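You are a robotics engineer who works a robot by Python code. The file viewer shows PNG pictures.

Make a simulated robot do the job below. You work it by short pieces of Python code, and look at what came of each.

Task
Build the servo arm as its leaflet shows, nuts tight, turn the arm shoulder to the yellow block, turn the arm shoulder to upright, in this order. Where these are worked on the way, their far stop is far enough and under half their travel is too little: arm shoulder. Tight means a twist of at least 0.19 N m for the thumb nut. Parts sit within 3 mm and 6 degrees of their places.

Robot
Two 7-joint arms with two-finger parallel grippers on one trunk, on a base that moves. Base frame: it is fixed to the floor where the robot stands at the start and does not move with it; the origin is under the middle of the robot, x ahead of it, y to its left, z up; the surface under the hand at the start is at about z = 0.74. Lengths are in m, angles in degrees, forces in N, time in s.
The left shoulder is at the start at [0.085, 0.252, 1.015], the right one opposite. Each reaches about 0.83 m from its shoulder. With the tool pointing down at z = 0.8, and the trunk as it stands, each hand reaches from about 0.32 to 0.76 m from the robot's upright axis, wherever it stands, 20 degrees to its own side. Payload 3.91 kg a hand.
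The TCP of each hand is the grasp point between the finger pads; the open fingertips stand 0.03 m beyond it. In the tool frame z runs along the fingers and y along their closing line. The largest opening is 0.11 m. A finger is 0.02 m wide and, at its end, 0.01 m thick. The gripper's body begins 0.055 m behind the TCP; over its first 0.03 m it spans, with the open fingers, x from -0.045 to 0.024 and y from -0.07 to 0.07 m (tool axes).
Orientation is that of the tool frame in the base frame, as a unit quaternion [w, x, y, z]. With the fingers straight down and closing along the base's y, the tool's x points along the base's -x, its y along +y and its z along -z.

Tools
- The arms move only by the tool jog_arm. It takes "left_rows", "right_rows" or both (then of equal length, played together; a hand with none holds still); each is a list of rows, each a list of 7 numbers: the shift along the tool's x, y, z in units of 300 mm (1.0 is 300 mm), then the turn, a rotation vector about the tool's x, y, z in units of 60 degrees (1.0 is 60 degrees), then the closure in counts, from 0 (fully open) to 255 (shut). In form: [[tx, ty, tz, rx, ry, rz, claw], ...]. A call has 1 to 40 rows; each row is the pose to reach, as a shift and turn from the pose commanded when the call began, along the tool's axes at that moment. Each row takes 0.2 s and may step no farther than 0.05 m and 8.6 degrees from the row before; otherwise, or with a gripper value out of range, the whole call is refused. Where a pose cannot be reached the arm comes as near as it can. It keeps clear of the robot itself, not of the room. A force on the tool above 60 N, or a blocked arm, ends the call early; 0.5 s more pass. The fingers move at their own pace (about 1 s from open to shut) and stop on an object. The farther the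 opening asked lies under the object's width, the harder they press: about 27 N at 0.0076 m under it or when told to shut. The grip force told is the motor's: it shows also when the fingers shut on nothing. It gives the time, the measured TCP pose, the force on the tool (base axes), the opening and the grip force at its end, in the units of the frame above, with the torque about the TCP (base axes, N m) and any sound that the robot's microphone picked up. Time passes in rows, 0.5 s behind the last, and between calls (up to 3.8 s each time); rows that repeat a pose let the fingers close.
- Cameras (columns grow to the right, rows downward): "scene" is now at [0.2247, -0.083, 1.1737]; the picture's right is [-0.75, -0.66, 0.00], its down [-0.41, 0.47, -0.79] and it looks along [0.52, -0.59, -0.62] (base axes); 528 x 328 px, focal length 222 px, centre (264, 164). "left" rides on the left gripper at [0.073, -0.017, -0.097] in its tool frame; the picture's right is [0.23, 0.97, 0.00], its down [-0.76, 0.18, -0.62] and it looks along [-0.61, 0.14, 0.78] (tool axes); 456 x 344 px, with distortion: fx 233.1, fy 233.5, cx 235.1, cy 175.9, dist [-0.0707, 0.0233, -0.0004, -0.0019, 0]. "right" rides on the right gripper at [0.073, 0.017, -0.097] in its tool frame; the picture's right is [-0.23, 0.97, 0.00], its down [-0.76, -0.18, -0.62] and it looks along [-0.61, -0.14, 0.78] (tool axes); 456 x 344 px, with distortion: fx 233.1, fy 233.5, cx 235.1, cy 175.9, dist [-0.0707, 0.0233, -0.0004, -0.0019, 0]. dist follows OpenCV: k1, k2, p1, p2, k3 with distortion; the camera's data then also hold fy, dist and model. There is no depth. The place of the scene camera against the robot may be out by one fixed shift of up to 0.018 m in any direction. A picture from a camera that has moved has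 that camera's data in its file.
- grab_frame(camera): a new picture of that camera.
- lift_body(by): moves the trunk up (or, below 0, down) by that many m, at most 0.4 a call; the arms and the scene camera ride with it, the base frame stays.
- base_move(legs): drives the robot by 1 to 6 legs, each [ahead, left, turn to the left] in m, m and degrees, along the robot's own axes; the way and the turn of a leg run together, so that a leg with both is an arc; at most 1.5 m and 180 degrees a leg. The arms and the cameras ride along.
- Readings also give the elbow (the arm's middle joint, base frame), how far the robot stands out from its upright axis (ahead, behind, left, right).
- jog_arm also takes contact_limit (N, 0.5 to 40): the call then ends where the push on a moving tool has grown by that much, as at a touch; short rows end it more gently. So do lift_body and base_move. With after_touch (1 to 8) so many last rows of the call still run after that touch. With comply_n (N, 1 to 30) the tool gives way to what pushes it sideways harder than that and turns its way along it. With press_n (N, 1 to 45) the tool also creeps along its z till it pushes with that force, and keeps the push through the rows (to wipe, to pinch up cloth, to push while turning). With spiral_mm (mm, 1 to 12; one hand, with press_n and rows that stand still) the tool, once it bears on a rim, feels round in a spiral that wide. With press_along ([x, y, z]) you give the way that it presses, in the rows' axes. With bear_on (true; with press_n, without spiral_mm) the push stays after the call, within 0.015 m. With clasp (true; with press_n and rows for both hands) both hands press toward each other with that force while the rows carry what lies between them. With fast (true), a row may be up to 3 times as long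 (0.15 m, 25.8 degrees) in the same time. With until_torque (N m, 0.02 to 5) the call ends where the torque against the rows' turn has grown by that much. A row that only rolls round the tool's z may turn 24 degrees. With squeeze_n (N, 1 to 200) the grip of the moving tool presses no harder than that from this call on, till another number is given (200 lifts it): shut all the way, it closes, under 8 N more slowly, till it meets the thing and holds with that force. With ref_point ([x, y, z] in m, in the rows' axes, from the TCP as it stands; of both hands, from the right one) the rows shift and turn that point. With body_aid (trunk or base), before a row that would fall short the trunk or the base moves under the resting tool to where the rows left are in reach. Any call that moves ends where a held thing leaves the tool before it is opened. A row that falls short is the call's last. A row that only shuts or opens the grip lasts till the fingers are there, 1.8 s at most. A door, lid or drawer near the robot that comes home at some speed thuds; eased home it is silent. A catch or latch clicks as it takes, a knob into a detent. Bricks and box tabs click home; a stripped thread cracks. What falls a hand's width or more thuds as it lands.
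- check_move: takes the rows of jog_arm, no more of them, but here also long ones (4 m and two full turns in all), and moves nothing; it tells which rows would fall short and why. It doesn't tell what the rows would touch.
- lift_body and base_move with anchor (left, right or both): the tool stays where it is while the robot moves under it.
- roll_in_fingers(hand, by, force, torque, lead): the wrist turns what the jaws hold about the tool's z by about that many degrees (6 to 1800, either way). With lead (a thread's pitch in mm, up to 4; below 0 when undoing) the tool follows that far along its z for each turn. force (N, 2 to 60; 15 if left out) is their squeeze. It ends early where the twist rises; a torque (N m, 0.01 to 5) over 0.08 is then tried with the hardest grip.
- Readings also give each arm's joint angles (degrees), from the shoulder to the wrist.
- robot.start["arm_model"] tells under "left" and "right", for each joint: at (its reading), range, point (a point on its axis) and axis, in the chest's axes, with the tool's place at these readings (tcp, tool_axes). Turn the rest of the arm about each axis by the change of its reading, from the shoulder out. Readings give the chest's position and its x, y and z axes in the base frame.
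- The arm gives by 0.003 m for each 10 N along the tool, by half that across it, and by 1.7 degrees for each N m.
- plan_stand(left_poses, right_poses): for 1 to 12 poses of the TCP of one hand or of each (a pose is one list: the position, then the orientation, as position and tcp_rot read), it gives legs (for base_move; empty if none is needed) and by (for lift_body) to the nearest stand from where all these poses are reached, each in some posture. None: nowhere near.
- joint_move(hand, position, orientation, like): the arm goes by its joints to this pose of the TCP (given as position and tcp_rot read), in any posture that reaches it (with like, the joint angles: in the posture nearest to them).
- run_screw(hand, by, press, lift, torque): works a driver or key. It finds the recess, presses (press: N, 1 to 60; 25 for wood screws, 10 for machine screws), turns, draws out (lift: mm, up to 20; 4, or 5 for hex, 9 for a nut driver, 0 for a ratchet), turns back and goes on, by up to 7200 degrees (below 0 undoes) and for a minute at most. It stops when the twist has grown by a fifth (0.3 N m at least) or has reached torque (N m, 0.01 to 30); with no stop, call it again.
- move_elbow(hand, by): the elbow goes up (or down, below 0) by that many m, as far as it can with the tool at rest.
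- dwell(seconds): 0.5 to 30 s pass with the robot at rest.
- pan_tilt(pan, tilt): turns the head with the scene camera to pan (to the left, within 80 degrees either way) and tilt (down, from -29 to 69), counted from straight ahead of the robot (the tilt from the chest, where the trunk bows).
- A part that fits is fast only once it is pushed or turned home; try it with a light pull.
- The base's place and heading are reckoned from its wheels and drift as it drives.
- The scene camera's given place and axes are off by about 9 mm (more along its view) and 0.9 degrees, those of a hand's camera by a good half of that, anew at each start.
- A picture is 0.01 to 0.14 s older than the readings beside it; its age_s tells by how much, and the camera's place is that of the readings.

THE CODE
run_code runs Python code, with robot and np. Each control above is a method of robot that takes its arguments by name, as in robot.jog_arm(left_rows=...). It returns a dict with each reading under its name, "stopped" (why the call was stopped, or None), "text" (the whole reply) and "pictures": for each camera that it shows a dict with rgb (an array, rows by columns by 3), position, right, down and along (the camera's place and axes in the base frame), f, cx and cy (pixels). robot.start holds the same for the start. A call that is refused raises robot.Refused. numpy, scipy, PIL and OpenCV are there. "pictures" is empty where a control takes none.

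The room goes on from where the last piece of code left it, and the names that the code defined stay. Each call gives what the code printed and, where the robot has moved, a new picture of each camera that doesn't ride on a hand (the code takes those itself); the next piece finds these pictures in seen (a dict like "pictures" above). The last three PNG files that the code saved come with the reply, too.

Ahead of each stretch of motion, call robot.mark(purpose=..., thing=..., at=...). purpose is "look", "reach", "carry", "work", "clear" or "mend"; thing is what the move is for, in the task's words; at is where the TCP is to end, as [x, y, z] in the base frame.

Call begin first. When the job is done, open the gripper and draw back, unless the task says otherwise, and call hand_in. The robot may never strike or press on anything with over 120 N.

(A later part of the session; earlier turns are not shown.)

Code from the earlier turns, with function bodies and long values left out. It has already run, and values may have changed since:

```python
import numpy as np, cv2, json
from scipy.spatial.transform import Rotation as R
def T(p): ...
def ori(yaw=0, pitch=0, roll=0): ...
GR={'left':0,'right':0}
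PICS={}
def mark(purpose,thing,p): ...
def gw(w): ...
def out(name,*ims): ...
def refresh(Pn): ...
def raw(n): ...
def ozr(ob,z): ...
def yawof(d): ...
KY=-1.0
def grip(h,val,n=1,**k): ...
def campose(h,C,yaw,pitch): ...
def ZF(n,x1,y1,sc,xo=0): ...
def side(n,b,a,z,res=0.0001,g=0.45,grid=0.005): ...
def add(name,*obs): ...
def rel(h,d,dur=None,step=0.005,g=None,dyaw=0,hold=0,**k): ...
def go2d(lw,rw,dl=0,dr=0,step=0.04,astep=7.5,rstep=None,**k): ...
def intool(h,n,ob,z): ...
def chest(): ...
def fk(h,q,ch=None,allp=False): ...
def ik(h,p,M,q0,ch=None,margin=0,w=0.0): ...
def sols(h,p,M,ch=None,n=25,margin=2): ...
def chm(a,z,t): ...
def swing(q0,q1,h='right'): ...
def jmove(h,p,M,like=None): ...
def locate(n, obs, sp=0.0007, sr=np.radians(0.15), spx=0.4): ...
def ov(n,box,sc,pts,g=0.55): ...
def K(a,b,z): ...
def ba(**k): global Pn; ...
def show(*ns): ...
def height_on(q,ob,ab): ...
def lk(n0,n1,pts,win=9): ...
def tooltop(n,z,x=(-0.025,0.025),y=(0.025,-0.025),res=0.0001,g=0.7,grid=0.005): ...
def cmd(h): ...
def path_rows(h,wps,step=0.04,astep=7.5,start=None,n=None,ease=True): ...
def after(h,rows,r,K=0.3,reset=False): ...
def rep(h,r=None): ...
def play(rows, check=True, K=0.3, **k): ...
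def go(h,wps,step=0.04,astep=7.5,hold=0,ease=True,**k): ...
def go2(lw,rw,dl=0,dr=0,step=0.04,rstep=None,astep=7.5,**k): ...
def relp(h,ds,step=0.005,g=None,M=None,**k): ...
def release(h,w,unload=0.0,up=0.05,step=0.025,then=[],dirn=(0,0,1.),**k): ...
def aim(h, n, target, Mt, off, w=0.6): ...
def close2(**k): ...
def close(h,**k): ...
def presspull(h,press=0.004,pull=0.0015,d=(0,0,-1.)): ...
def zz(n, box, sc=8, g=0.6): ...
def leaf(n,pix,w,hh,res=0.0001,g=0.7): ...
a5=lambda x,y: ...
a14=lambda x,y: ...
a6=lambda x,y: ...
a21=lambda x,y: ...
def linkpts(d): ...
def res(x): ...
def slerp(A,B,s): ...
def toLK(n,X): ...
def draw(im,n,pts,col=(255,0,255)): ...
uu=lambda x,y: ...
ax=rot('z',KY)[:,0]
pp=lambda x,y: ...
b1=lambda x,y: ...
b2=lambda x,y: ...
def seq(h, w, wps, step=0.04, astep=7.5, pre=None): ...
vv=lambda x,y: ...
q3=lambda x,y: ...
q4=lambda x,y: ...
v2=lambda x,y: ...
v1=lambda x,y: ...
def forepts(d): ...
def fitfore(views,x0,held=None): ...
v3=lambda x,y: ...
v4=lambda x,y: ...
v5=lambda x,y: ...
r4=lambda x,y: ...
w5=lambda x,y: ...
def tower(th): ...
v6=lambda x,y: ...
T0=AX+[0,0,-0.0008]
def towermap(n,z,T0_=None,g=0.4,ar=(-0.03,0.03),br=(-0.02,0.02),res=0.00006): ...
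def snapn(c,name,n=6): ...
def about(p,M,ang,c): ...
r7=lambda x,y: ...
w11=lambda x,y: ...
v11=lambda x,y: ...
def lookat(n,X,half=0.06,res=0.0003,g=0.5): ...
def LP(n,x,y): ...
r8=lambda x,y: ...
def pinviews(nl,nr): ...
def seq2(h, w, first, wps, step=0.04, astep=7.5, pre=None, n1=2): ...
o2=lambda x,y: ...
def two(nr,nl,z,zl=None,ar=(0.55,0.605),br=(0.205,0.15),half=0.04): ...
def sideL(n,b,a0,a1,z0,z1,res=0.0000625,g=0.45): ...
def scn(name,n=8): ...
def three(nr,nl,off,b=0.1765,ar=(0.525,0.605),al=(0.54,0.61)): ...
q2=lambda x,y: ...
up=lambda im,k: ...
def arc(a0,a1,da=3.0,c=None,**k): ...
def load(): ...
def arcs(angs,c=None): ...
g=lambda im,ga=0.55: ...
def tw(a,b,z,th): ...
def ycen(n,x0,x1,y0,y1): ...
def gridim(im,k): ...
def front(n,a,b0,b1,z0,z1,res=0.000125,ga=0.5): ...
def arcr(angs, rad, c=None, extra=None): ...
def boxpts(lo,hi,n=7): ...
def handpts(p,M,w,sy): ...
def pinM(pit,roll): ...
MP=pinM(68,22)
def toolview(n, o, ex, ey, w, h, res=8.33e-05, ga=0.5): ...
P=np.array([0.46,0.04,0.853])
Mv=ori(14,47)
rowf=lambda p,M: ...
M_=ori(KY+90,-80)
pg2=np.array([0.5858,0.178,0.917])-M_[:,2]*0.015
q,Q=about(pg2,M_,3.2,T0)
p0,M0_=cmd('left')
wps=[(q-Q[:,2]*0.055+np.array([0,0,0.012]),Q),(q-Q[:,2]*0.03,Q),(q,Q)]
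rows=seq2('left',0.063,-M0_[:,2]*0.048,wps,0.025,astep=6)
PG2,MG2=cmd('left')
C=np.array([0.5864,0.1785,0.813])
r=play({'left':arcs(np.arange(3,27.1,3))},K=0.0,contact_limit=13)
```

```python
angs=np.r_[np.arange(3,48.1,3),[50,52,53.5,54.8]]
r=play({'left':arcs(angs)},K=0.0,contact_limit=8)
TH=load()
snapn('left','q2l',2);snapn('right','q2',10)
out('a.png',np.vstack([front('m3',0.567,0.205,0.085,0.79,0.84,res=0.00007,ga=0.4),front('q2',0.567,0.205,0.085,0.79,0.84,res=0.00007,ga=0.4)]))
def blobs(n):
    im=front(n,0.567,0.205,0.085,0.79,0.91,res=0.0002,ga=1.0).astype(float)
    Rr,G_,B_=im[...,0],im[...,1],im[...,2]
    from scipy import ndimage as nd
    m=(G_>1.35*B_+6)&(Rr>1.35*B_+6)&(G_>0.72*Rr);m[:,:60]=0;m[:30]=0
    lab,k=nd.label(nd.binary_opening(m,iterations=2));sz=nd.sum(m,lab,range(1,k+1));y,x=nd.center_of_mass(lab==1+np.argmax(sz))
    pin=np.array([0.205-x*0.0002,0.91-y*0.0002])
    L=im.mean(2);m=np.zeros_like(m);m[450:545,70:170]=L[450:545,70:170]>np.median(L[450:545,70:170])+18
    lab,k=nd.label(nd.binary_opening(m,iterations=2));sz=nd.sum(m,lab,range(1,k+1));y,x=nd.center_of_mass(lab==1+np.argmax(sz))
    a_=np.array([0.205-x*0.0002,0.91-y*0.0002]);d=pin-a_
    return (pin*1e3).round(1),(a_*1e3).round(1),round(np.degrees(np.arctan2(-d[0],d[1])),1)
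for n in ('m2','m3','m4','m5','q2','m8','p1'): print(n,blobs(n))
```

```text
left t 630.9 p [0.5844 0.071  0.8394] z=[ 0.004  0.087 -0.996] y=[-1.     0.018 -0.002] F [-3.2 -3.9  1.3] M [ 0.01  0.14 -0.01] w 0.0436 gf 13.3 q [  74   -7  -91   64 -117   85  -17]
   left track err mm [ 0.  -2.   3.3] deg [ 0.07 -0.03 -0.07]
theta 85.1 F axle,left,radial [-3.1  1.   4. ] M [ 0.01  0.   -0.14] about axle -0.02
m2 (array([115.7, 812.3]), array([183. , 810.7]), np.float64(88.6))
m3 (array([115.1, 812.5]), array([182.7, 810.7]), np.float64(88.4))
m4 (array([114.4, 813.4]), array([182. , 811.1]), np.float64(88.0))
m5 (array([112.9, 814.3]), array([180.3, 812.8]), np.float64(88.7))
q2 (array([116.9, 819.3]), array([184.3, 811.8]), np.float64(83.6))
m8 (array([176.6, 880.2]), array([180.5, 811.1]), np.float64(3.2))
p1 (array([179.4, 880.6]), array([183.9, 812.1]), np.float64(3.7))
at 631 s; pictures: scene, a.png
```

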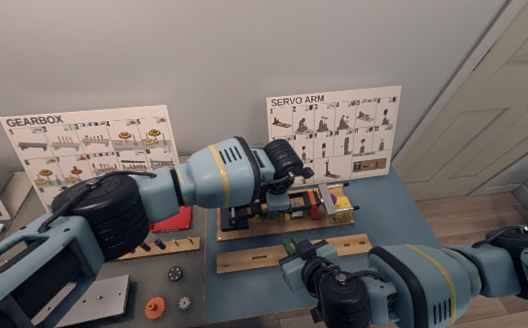

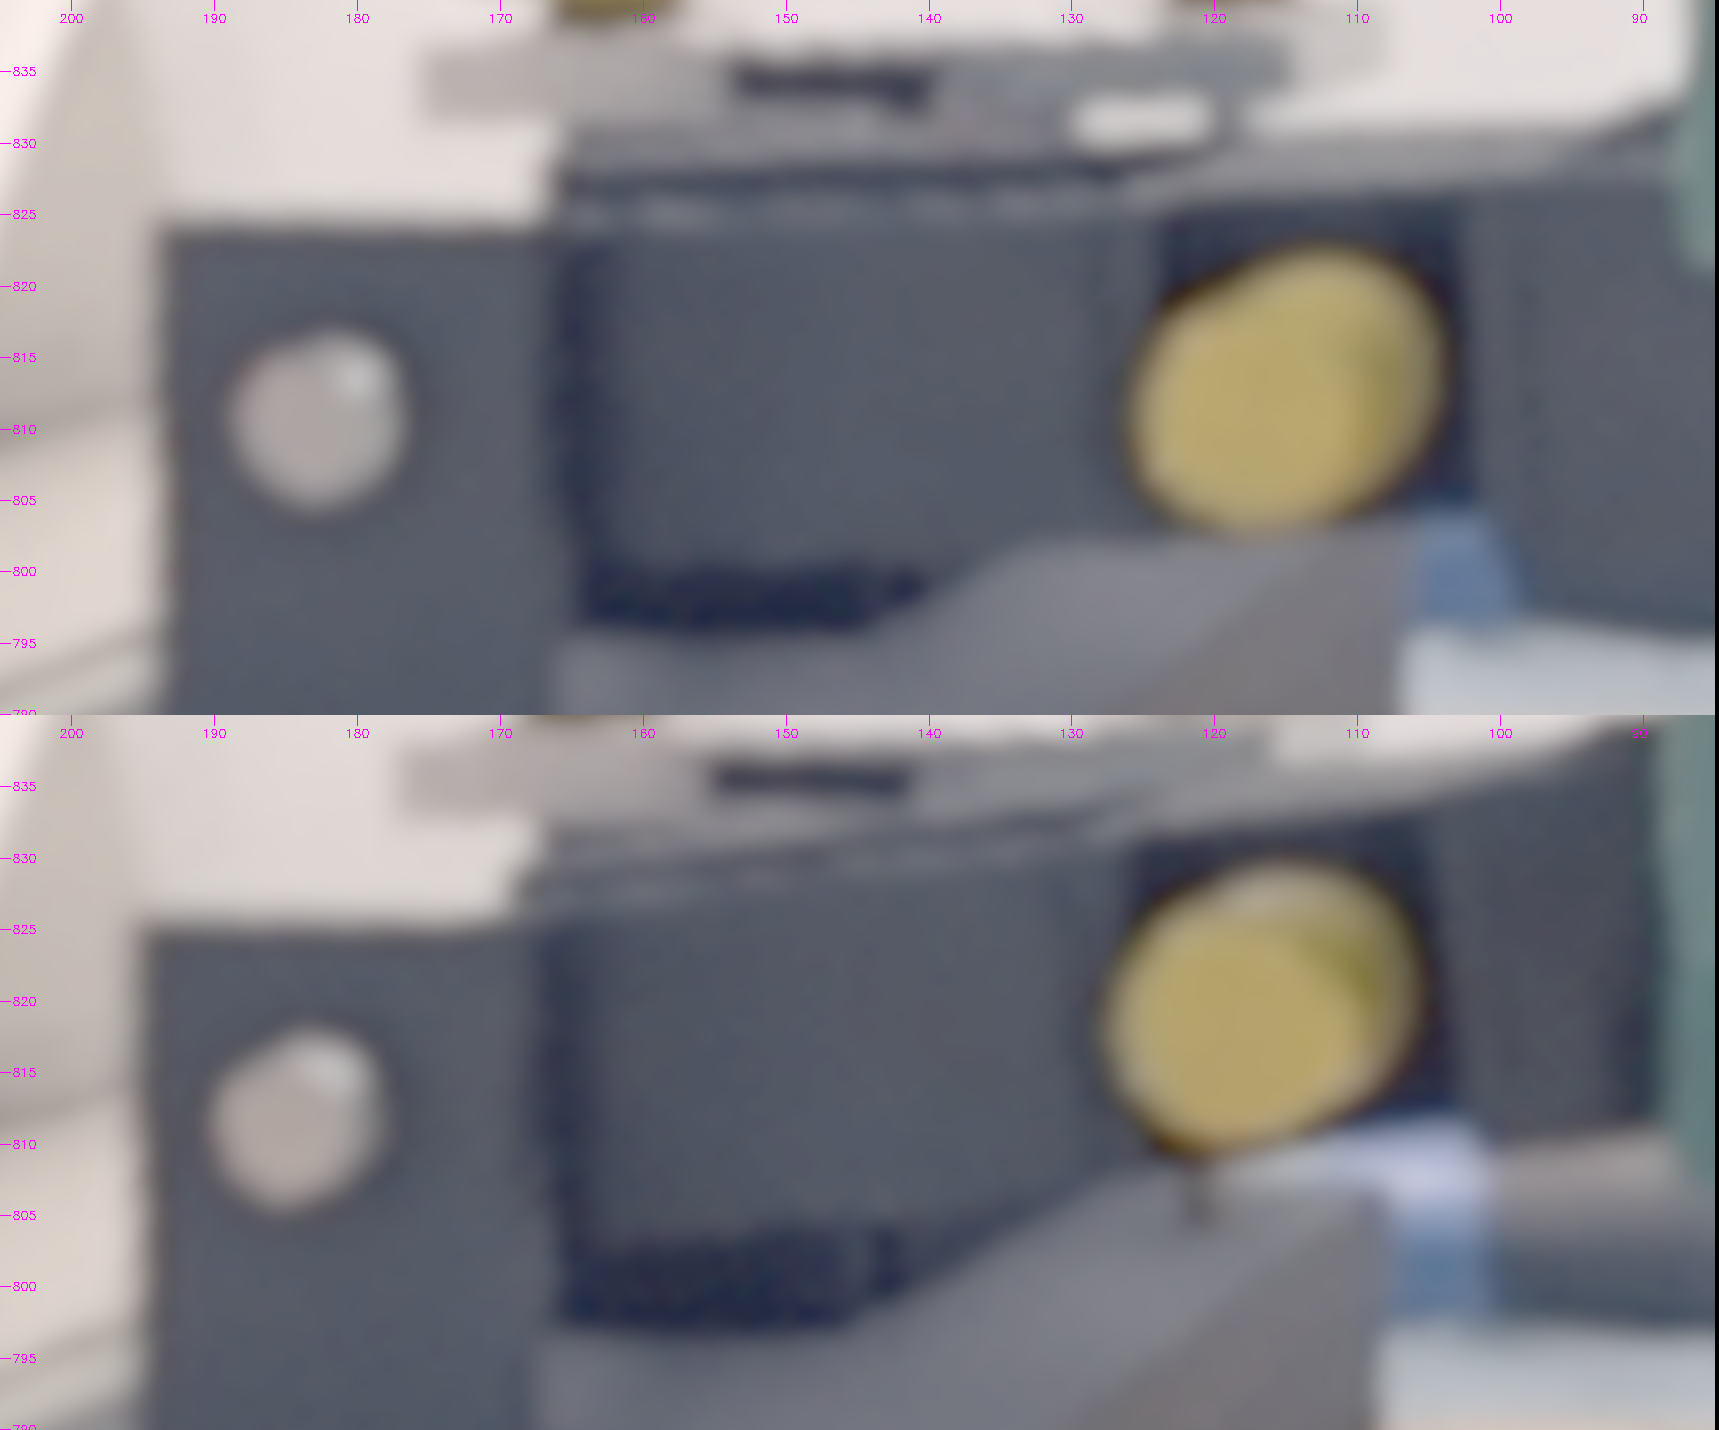

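```python
angs=np.r_[np.arange(0.5,4.01,0.5),[4.0,4.0]];s=np.minimum(1,np.arange(1,len(angs)+1)/3)
rows=arcr(angs,0.001*s)
p,M=cmd('left');d=M.T@(-ax*0.0007)/0.3
rows=[[x[0]+d[0]*k,x[1]+d[1]*k,x[2]+d[2]*k]+x[3:] for x,k in zip(rows,s)]
r=play({'left':rows},K=0.0,contact_limit=8)
TH=load()
snapn('left','q3l',2);snapn('right','q3',10);scn('q3s',4)
print(blobs('q3'))
out('a.png',np.vstack([front('m3',0.567,0.205,0.085,0.79,0.84,res=0.00007,ga=0.4),front('q3',0.567,0.205,0.085,0.79,0.84,res=0.00007,ga=0.4)]))
out('b.png',up(g(PICS['q3']['rgb'][::-1,::-1][100:300],0.7),4))
```

```text
left t 633.0 p [0.5831 0.0695 0.8308] z=[ 0.005  0.156 -0.988] y=[-1.     0.02  -0.002] F [-1.4 -2.9  1.7] M [ 0.05 -0.01  0.02] w 0.0436 gf 13.1 q [  74  -11  -93   59 -118   87  -18]
   left track err mm [-0.5 -1.2  2.1] deg [ 0.01 -0.   -0.18]
theta 89.0 F axle,left,radial [-1.4  1.6  2.9] M [0.05 0.02 0.01] about axle -0.08
(array([116.2, 814.3]), array([184. , 811.9]), np.float64(88.0))
at 633 s; pictures: scene, a.png, b.png
```

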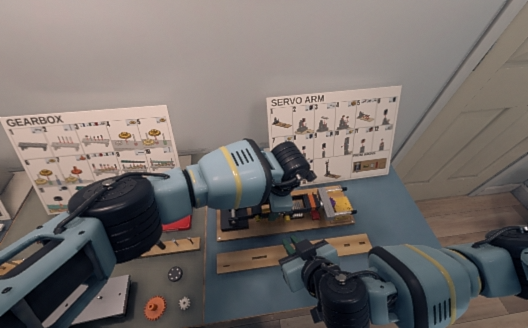

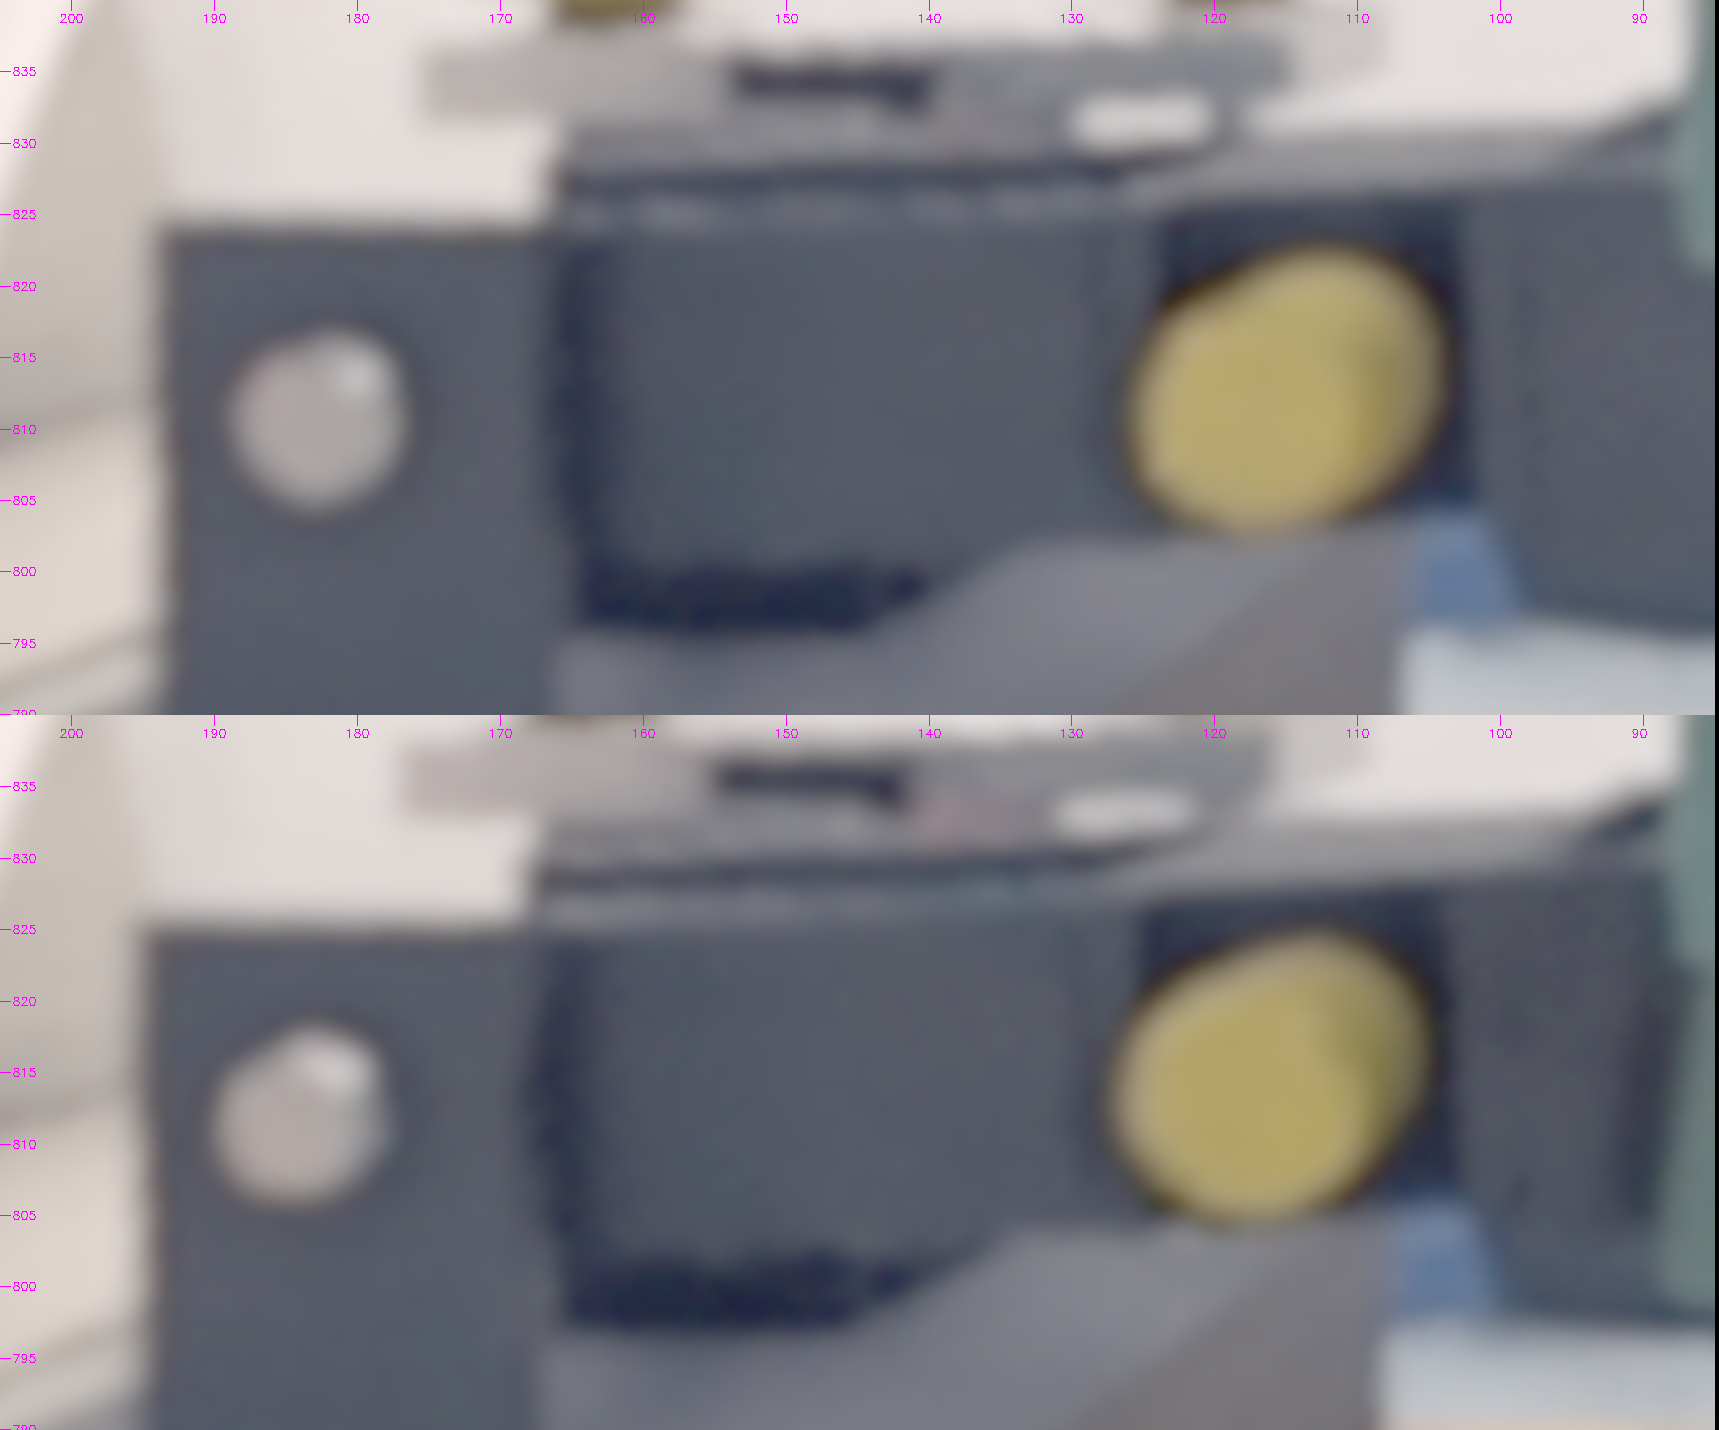

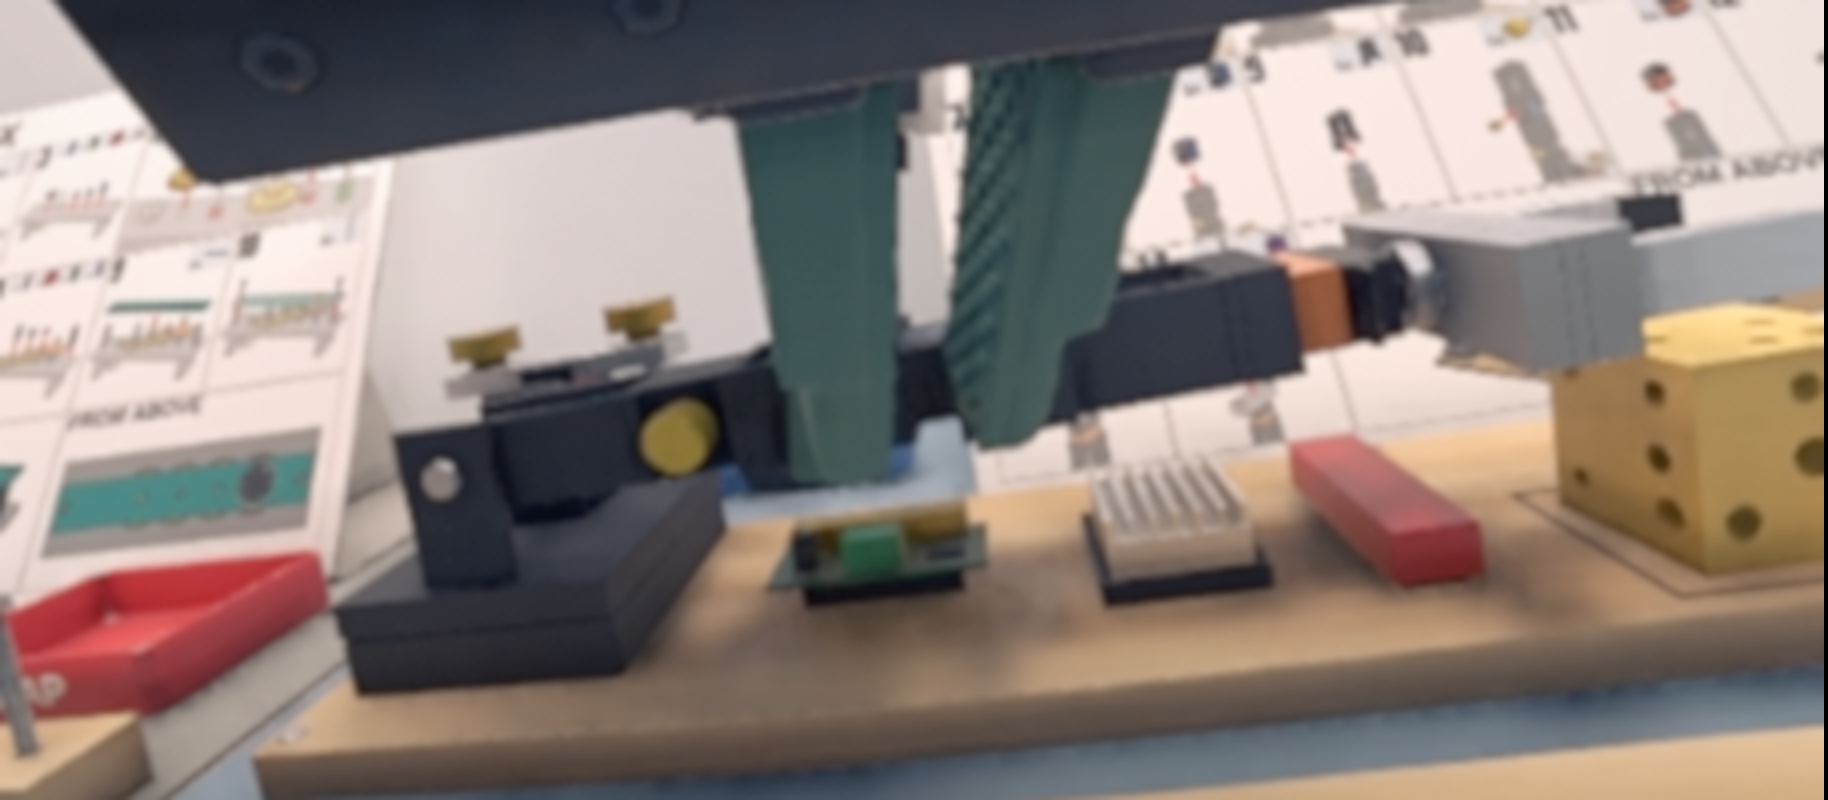

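```python
mark('work','arm shoulder',about(PG2,MG2,-3.2,C)[0])
angs=-np.r_[[1,2.5,4.5],np.arange(7,82.1,3),[84.5,86]];s=np.arange(1,len(angs)+1)/len(angs)
rows=arcr(angs,-0.0014*s)
p,M=cmd('left');d=M.T@(ax*0.0006)/0.3
rows=[[x[0]+d[0]*k,x[1]+d[1]*k,x[2]+d[2]*k]+x[3:] for x,k in zip(rows,s)]
r=play({'left':rows},K=0.0,contact_limit=16)
TH=load()
snapn('left','q4l',2);snapn('right','q4',10)
print(blobs('q4'))
out('b.png',front('p1',0.567,0.205,0.135,0.80,0.90,res=0.0001,ga=0.4),front('q4',0.567,0.205,0.135,0.80,0.90,res=0.0001,ga=0.4))
```

```text
left t 640.4 p [0.5861 0.1825 0.9229] z=[-0.02  -0.975 -0.222] y=[-1.    0.02  0.  ] F [-1.5 -6.   2.5] M [ 0.02 -0.09 -0.11] w 0.0436 gf 13.2 q [ 41  30 -50  90 -64  50 -81]
   left track err mm [-0.1 -4.2  2.6] deg [-0.12  0.01 -0.26]
theta 2.9 F axle,left,radial [-1.4 -5.9  2.8] M [ 0.02 -0.09 -0.11] about axle 0.70
(array([175.7, 879.5]), array([183.4, 811.7]), np.float64(6.5))
at 640 s; pictures: scene, b.png
```

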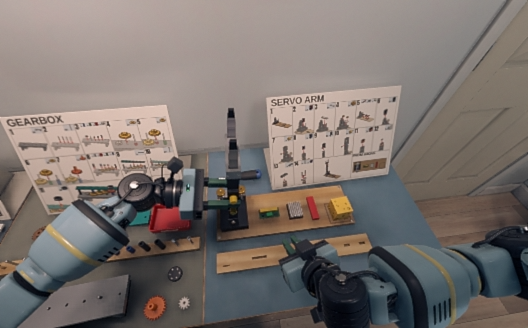

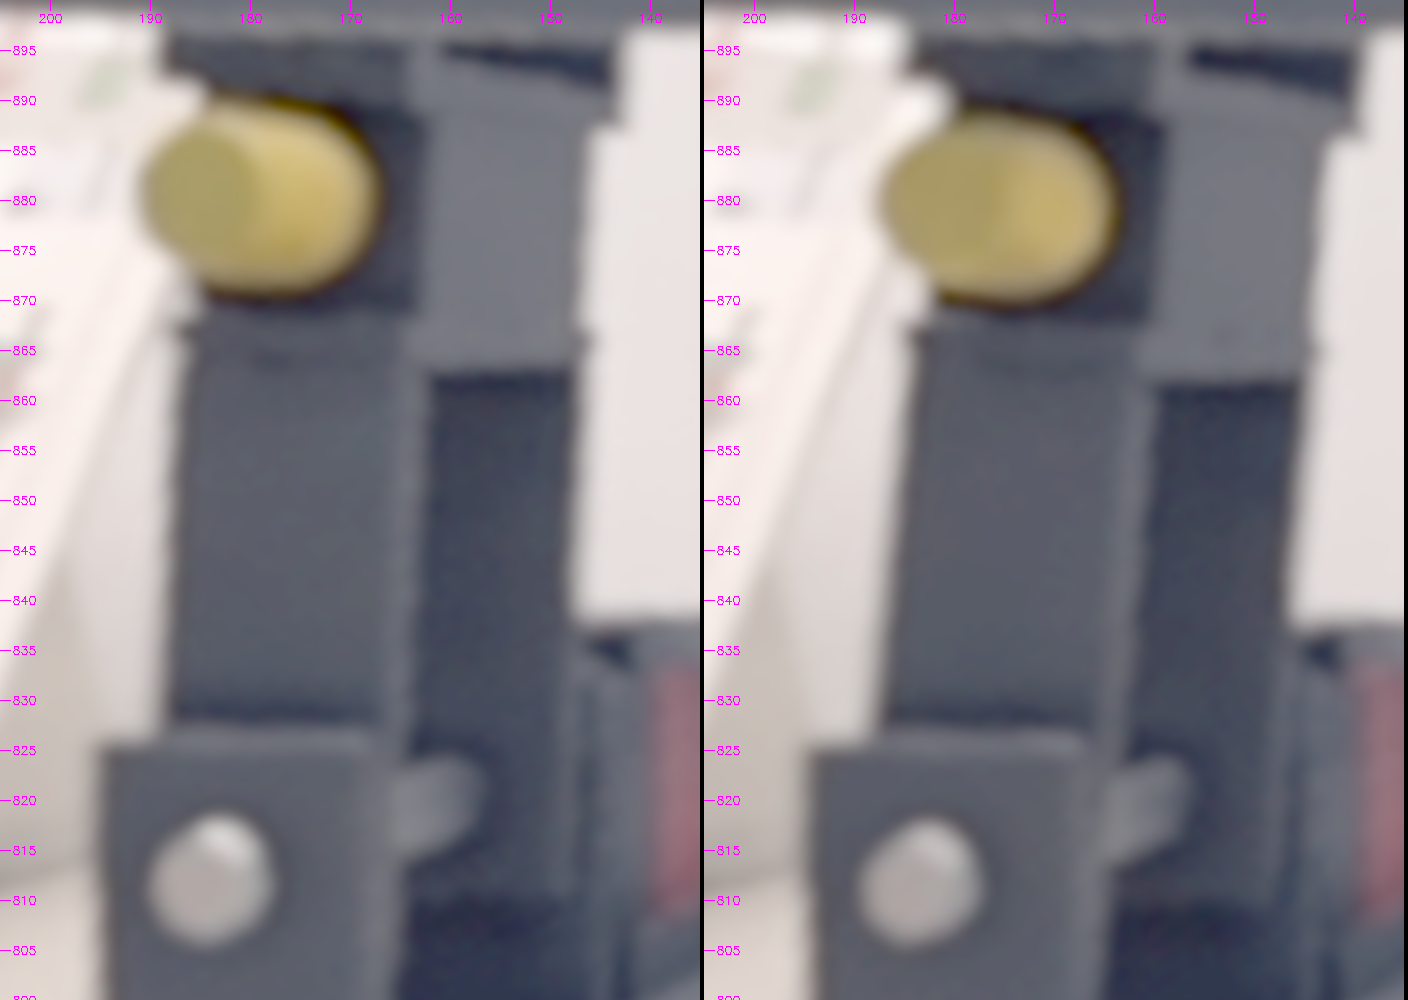

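```python
angs=-np.r_[np.arange(0.7,5.61,0.7),[5.6,5.6]]
r=play({'left':arcs(angs)},K=0.0,contact_limit=5)
TH=load()
snapn('left','q5l',2);snapn('right','q5',10);scn('q5s',6)
print(blobs('q5'))
im=front('q5',0.567,0.205,0.135,0.78,0.90,res=0.000125,ga=0.4)
for bb in (0.195,0.19,0.165,0.15): cv2.line(im,(int((0.205-bb)/0.000125),30),(int((0.205-bb)/0.000125),im.shape[0]),(0,255,0),1)
out('b.png',im,up(g(PICS['h1s']['rgb'][100:240,195:265]),6),up(g(PICS['q5s']['rgb'][100:240,195:265]),6))
```

```text
left t 642.6 p [0.5862 0.1927 0.9215] z=[-0.021 -0.991 -0.134] y=[-1.     0.021  0.   ] F [-0.9 -8.3  3.4] M [ 0.08 -0.08  0.05] w 0.0436 gf 13.3 q [ 38  29 -47  87 -58  54 -88]
   left track err mm [-0.2 -4.4  2.5] deg [ 0.36 -0.   -0.28]
theta -2.2 F axle,left,radial [-0.7 -8.4  3. ] M [ 0.09 -0.08  0.05] about axle 1.03
(array([182.4, 880.5]), array([183.8, 811.9]), np.float64(1.2))
at 643 s; pictures: scene, b.png
```

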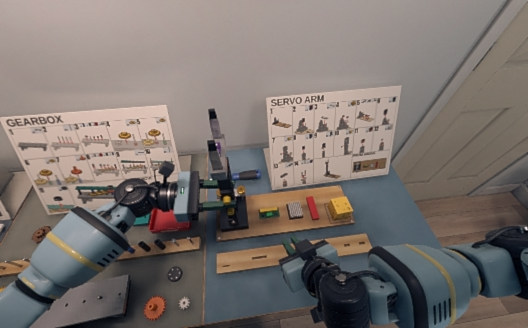

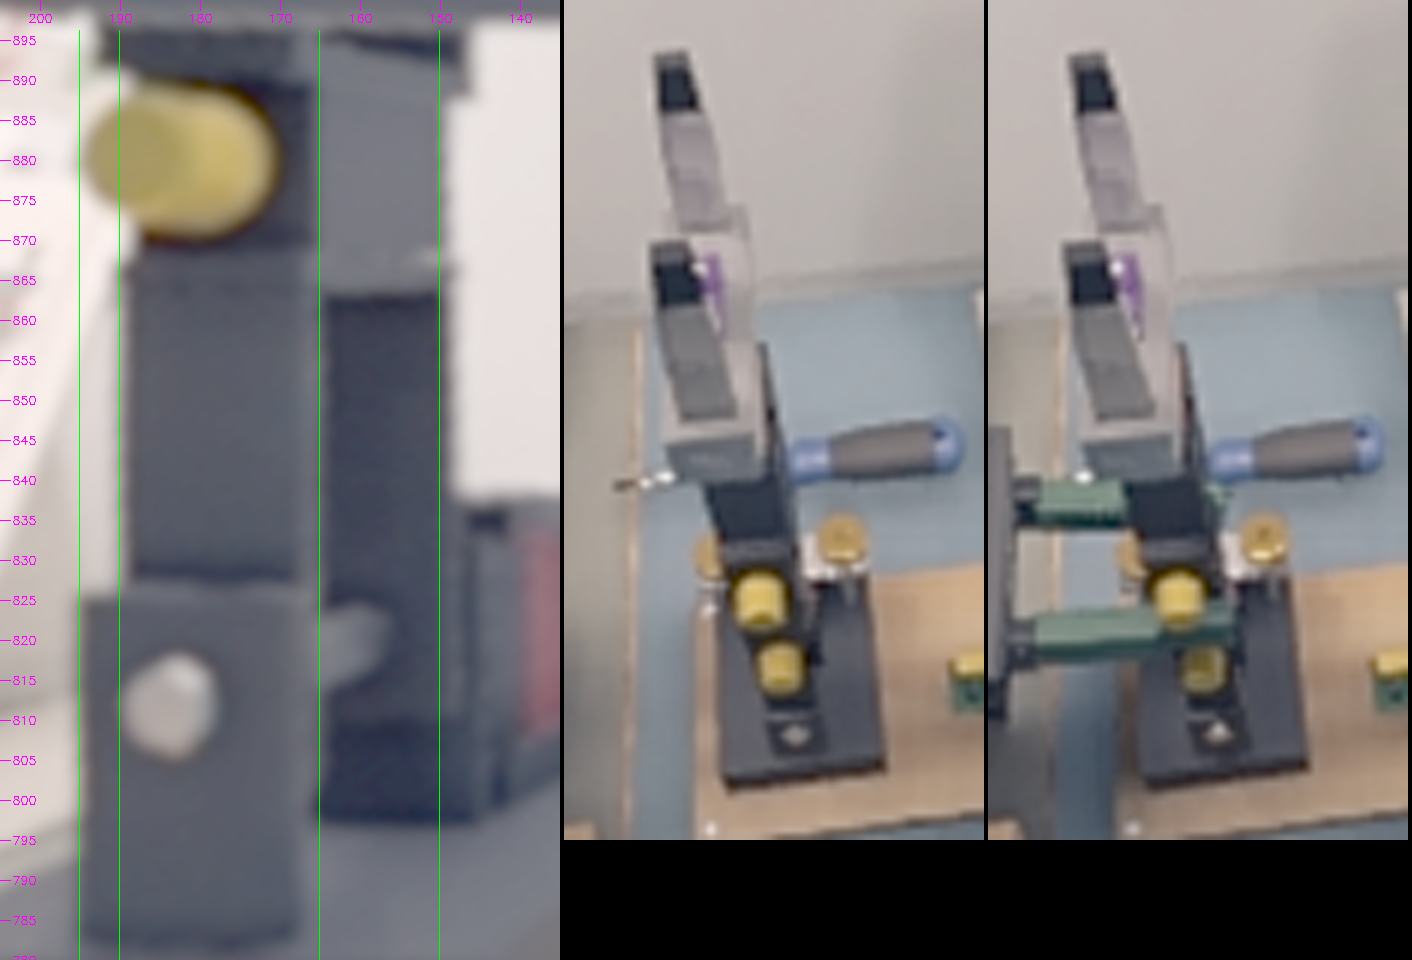

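```python
r=play({'left':arcr([0.9,1.7,2.2,2.2,2.2],[0.0004,0.0008,0.0012,0.0012,0.0012])},K=0.0,check=False)
TH=load()
snapn('right','q6',10);scn('q6s',6)
print(blobs('q6'))
out('b.png',front('q5',0.567,0.205,0.135,0.80,0.90,res=0.000125,ga=0.4),front('q6',0.567,0.205,0.135,0.80,0.90,res=0.000125,ga=0.4),up(g(PICS['q6s']['rgb'][100:240,195:265]),6))
```

```text
left t 643.7 p [0.5852 0.1926 0.9224] z=[-0.018 -0.987 -0.16 ] y=[-1.     0.019  0.001] F [ 1.3 -1.3  0.1] M [-0.13  0.08 -0.22] w 0.0436 gf 13.4 q [ 39  30 -48  88 -60  53 -86]
   left track err mm [-1.2 -0.5  1.6] deg [-0.33  0.04 -0.15]
theta -0.7 F axle,left,radial [ 1.3 -1.3  0.1] M [-0.14  0.08 -0.22] about axle 0.00
(array([182.2, 880.1]), array([183.7, 811.9]), np.float64(1.3))
at 644 s; pictures: scene, b.png
```

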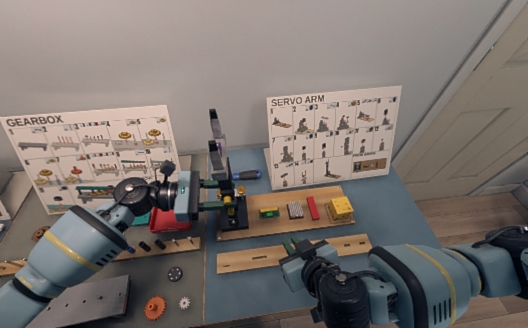

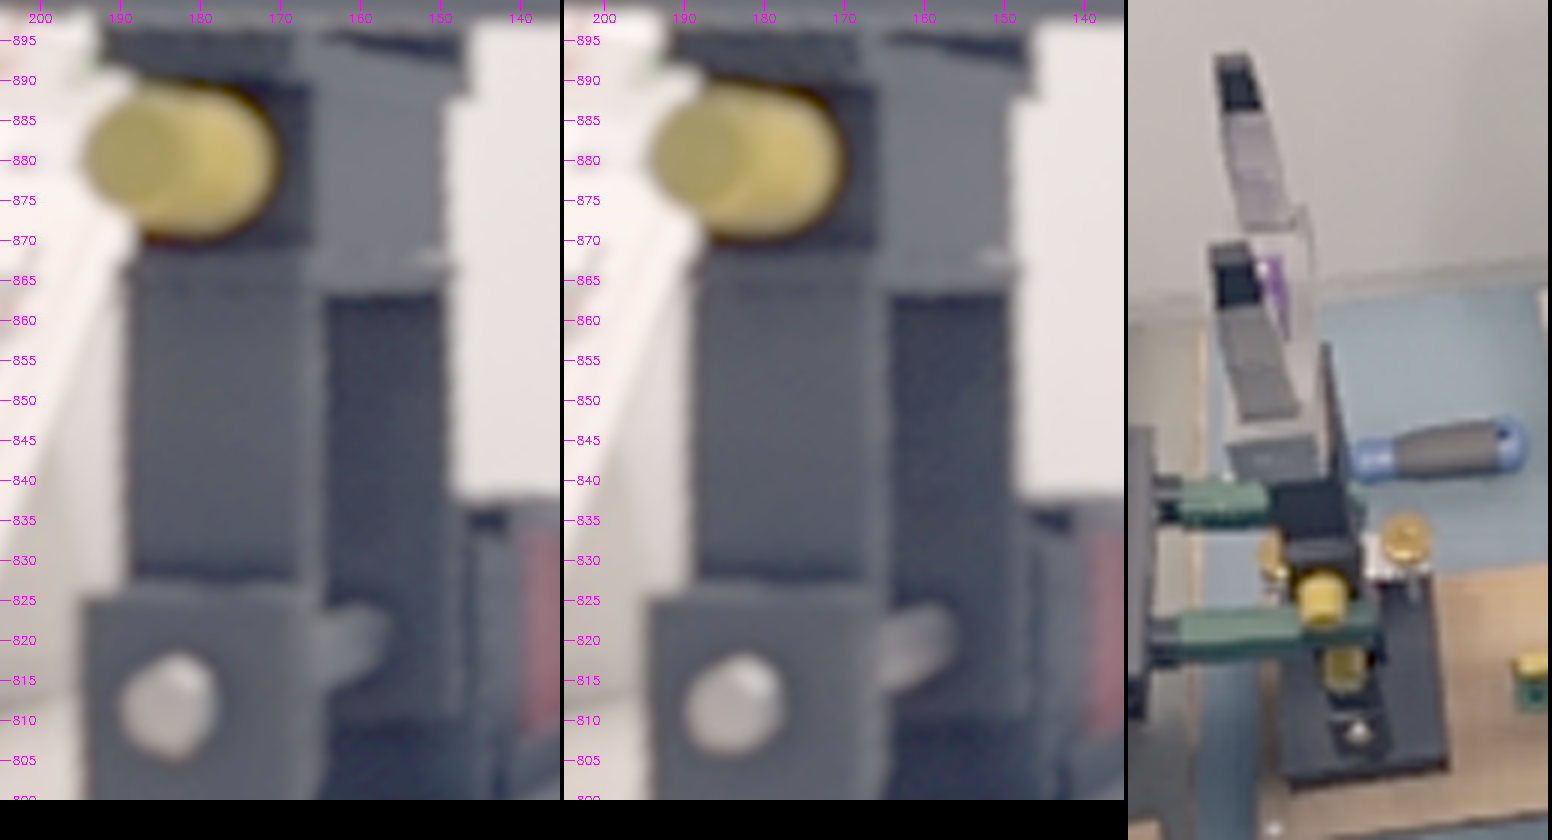

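```python
p0,M0_=cmd('left')
endL=np.array([0.585,0.335,1.0])
rl=seq2('left',0.066,-M0_[:,2]*0.055,[(endL,ori(KY+90,-88),gw(0.09))],0.03,n1=3)
endR=np.array([0.47,-0.10,0.93])
rr,_=path_rows('right',[(endR,ori(45,40),gw(0.10))],0.03,n=len(rl))
print(robot.check_move(left_rows=rl,right_rows=rr)['text'])
mark('clear','arm shoulder',endL)
r=play({'left':rl,'right':rr},squeeze_n=200)
snapn('left','z1l',6);snapn('right','z1',6);scn('z1s',8)
out('a.png',up(g(PICS['z1l']['rgb'],0.7),2),up(g(PICS['z1']['rgb'][::-1,::-1],0.7),2))
out('b.png',up(PICS['z1s']['rgb'][90:290,170:430],5))
out('c.png',sideL('z1l',0.191,0.52,0.64,0.90,1.11,0.00022,g=0.5),sideL('h1l',0.191,0.52,0.64,0.90,1.11,0.00022,g=0.5),up(g(PICS['h1s']['rgb'][100:240,195:265]),6),up(g(PICS['z1s']['rgb'][100:240,195:265]),6))
```

```text
every row is in reach
left t 646.7 p [0.5868 0.3327 1.0039] z=[-0.018 -0.999 -0.033] y=[-1.     0.018 -0.003] F [ 0.2 -0.3 -0.3] M [-0.02 -0.03  0.  ] w 0.0897 gf 0.1 q [ 34  45 -33  93 -43  66 -89]
   left track err mm [ 1.8 -2.3  3.9] deg [-0.09 -0.2  -0.02]
right t 646.7 p [ 0.4715 -0.1008  0.9302] z=[ 0.458  0.456 -0.763] y=[-0.705  0.709  0.001] F [0.7 0.4 0.2] M [ 0.   -0.04  0.02] w 0.1007 gf 0.0 q [ 69  84 -98 140  32 -32  35]
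   right track err mm [ 1.5 -0.8  0.2] deg [ 0.22 -0.12 -0.19]
at 647 s; pictures: scene, a.png, b.png, c.png
```

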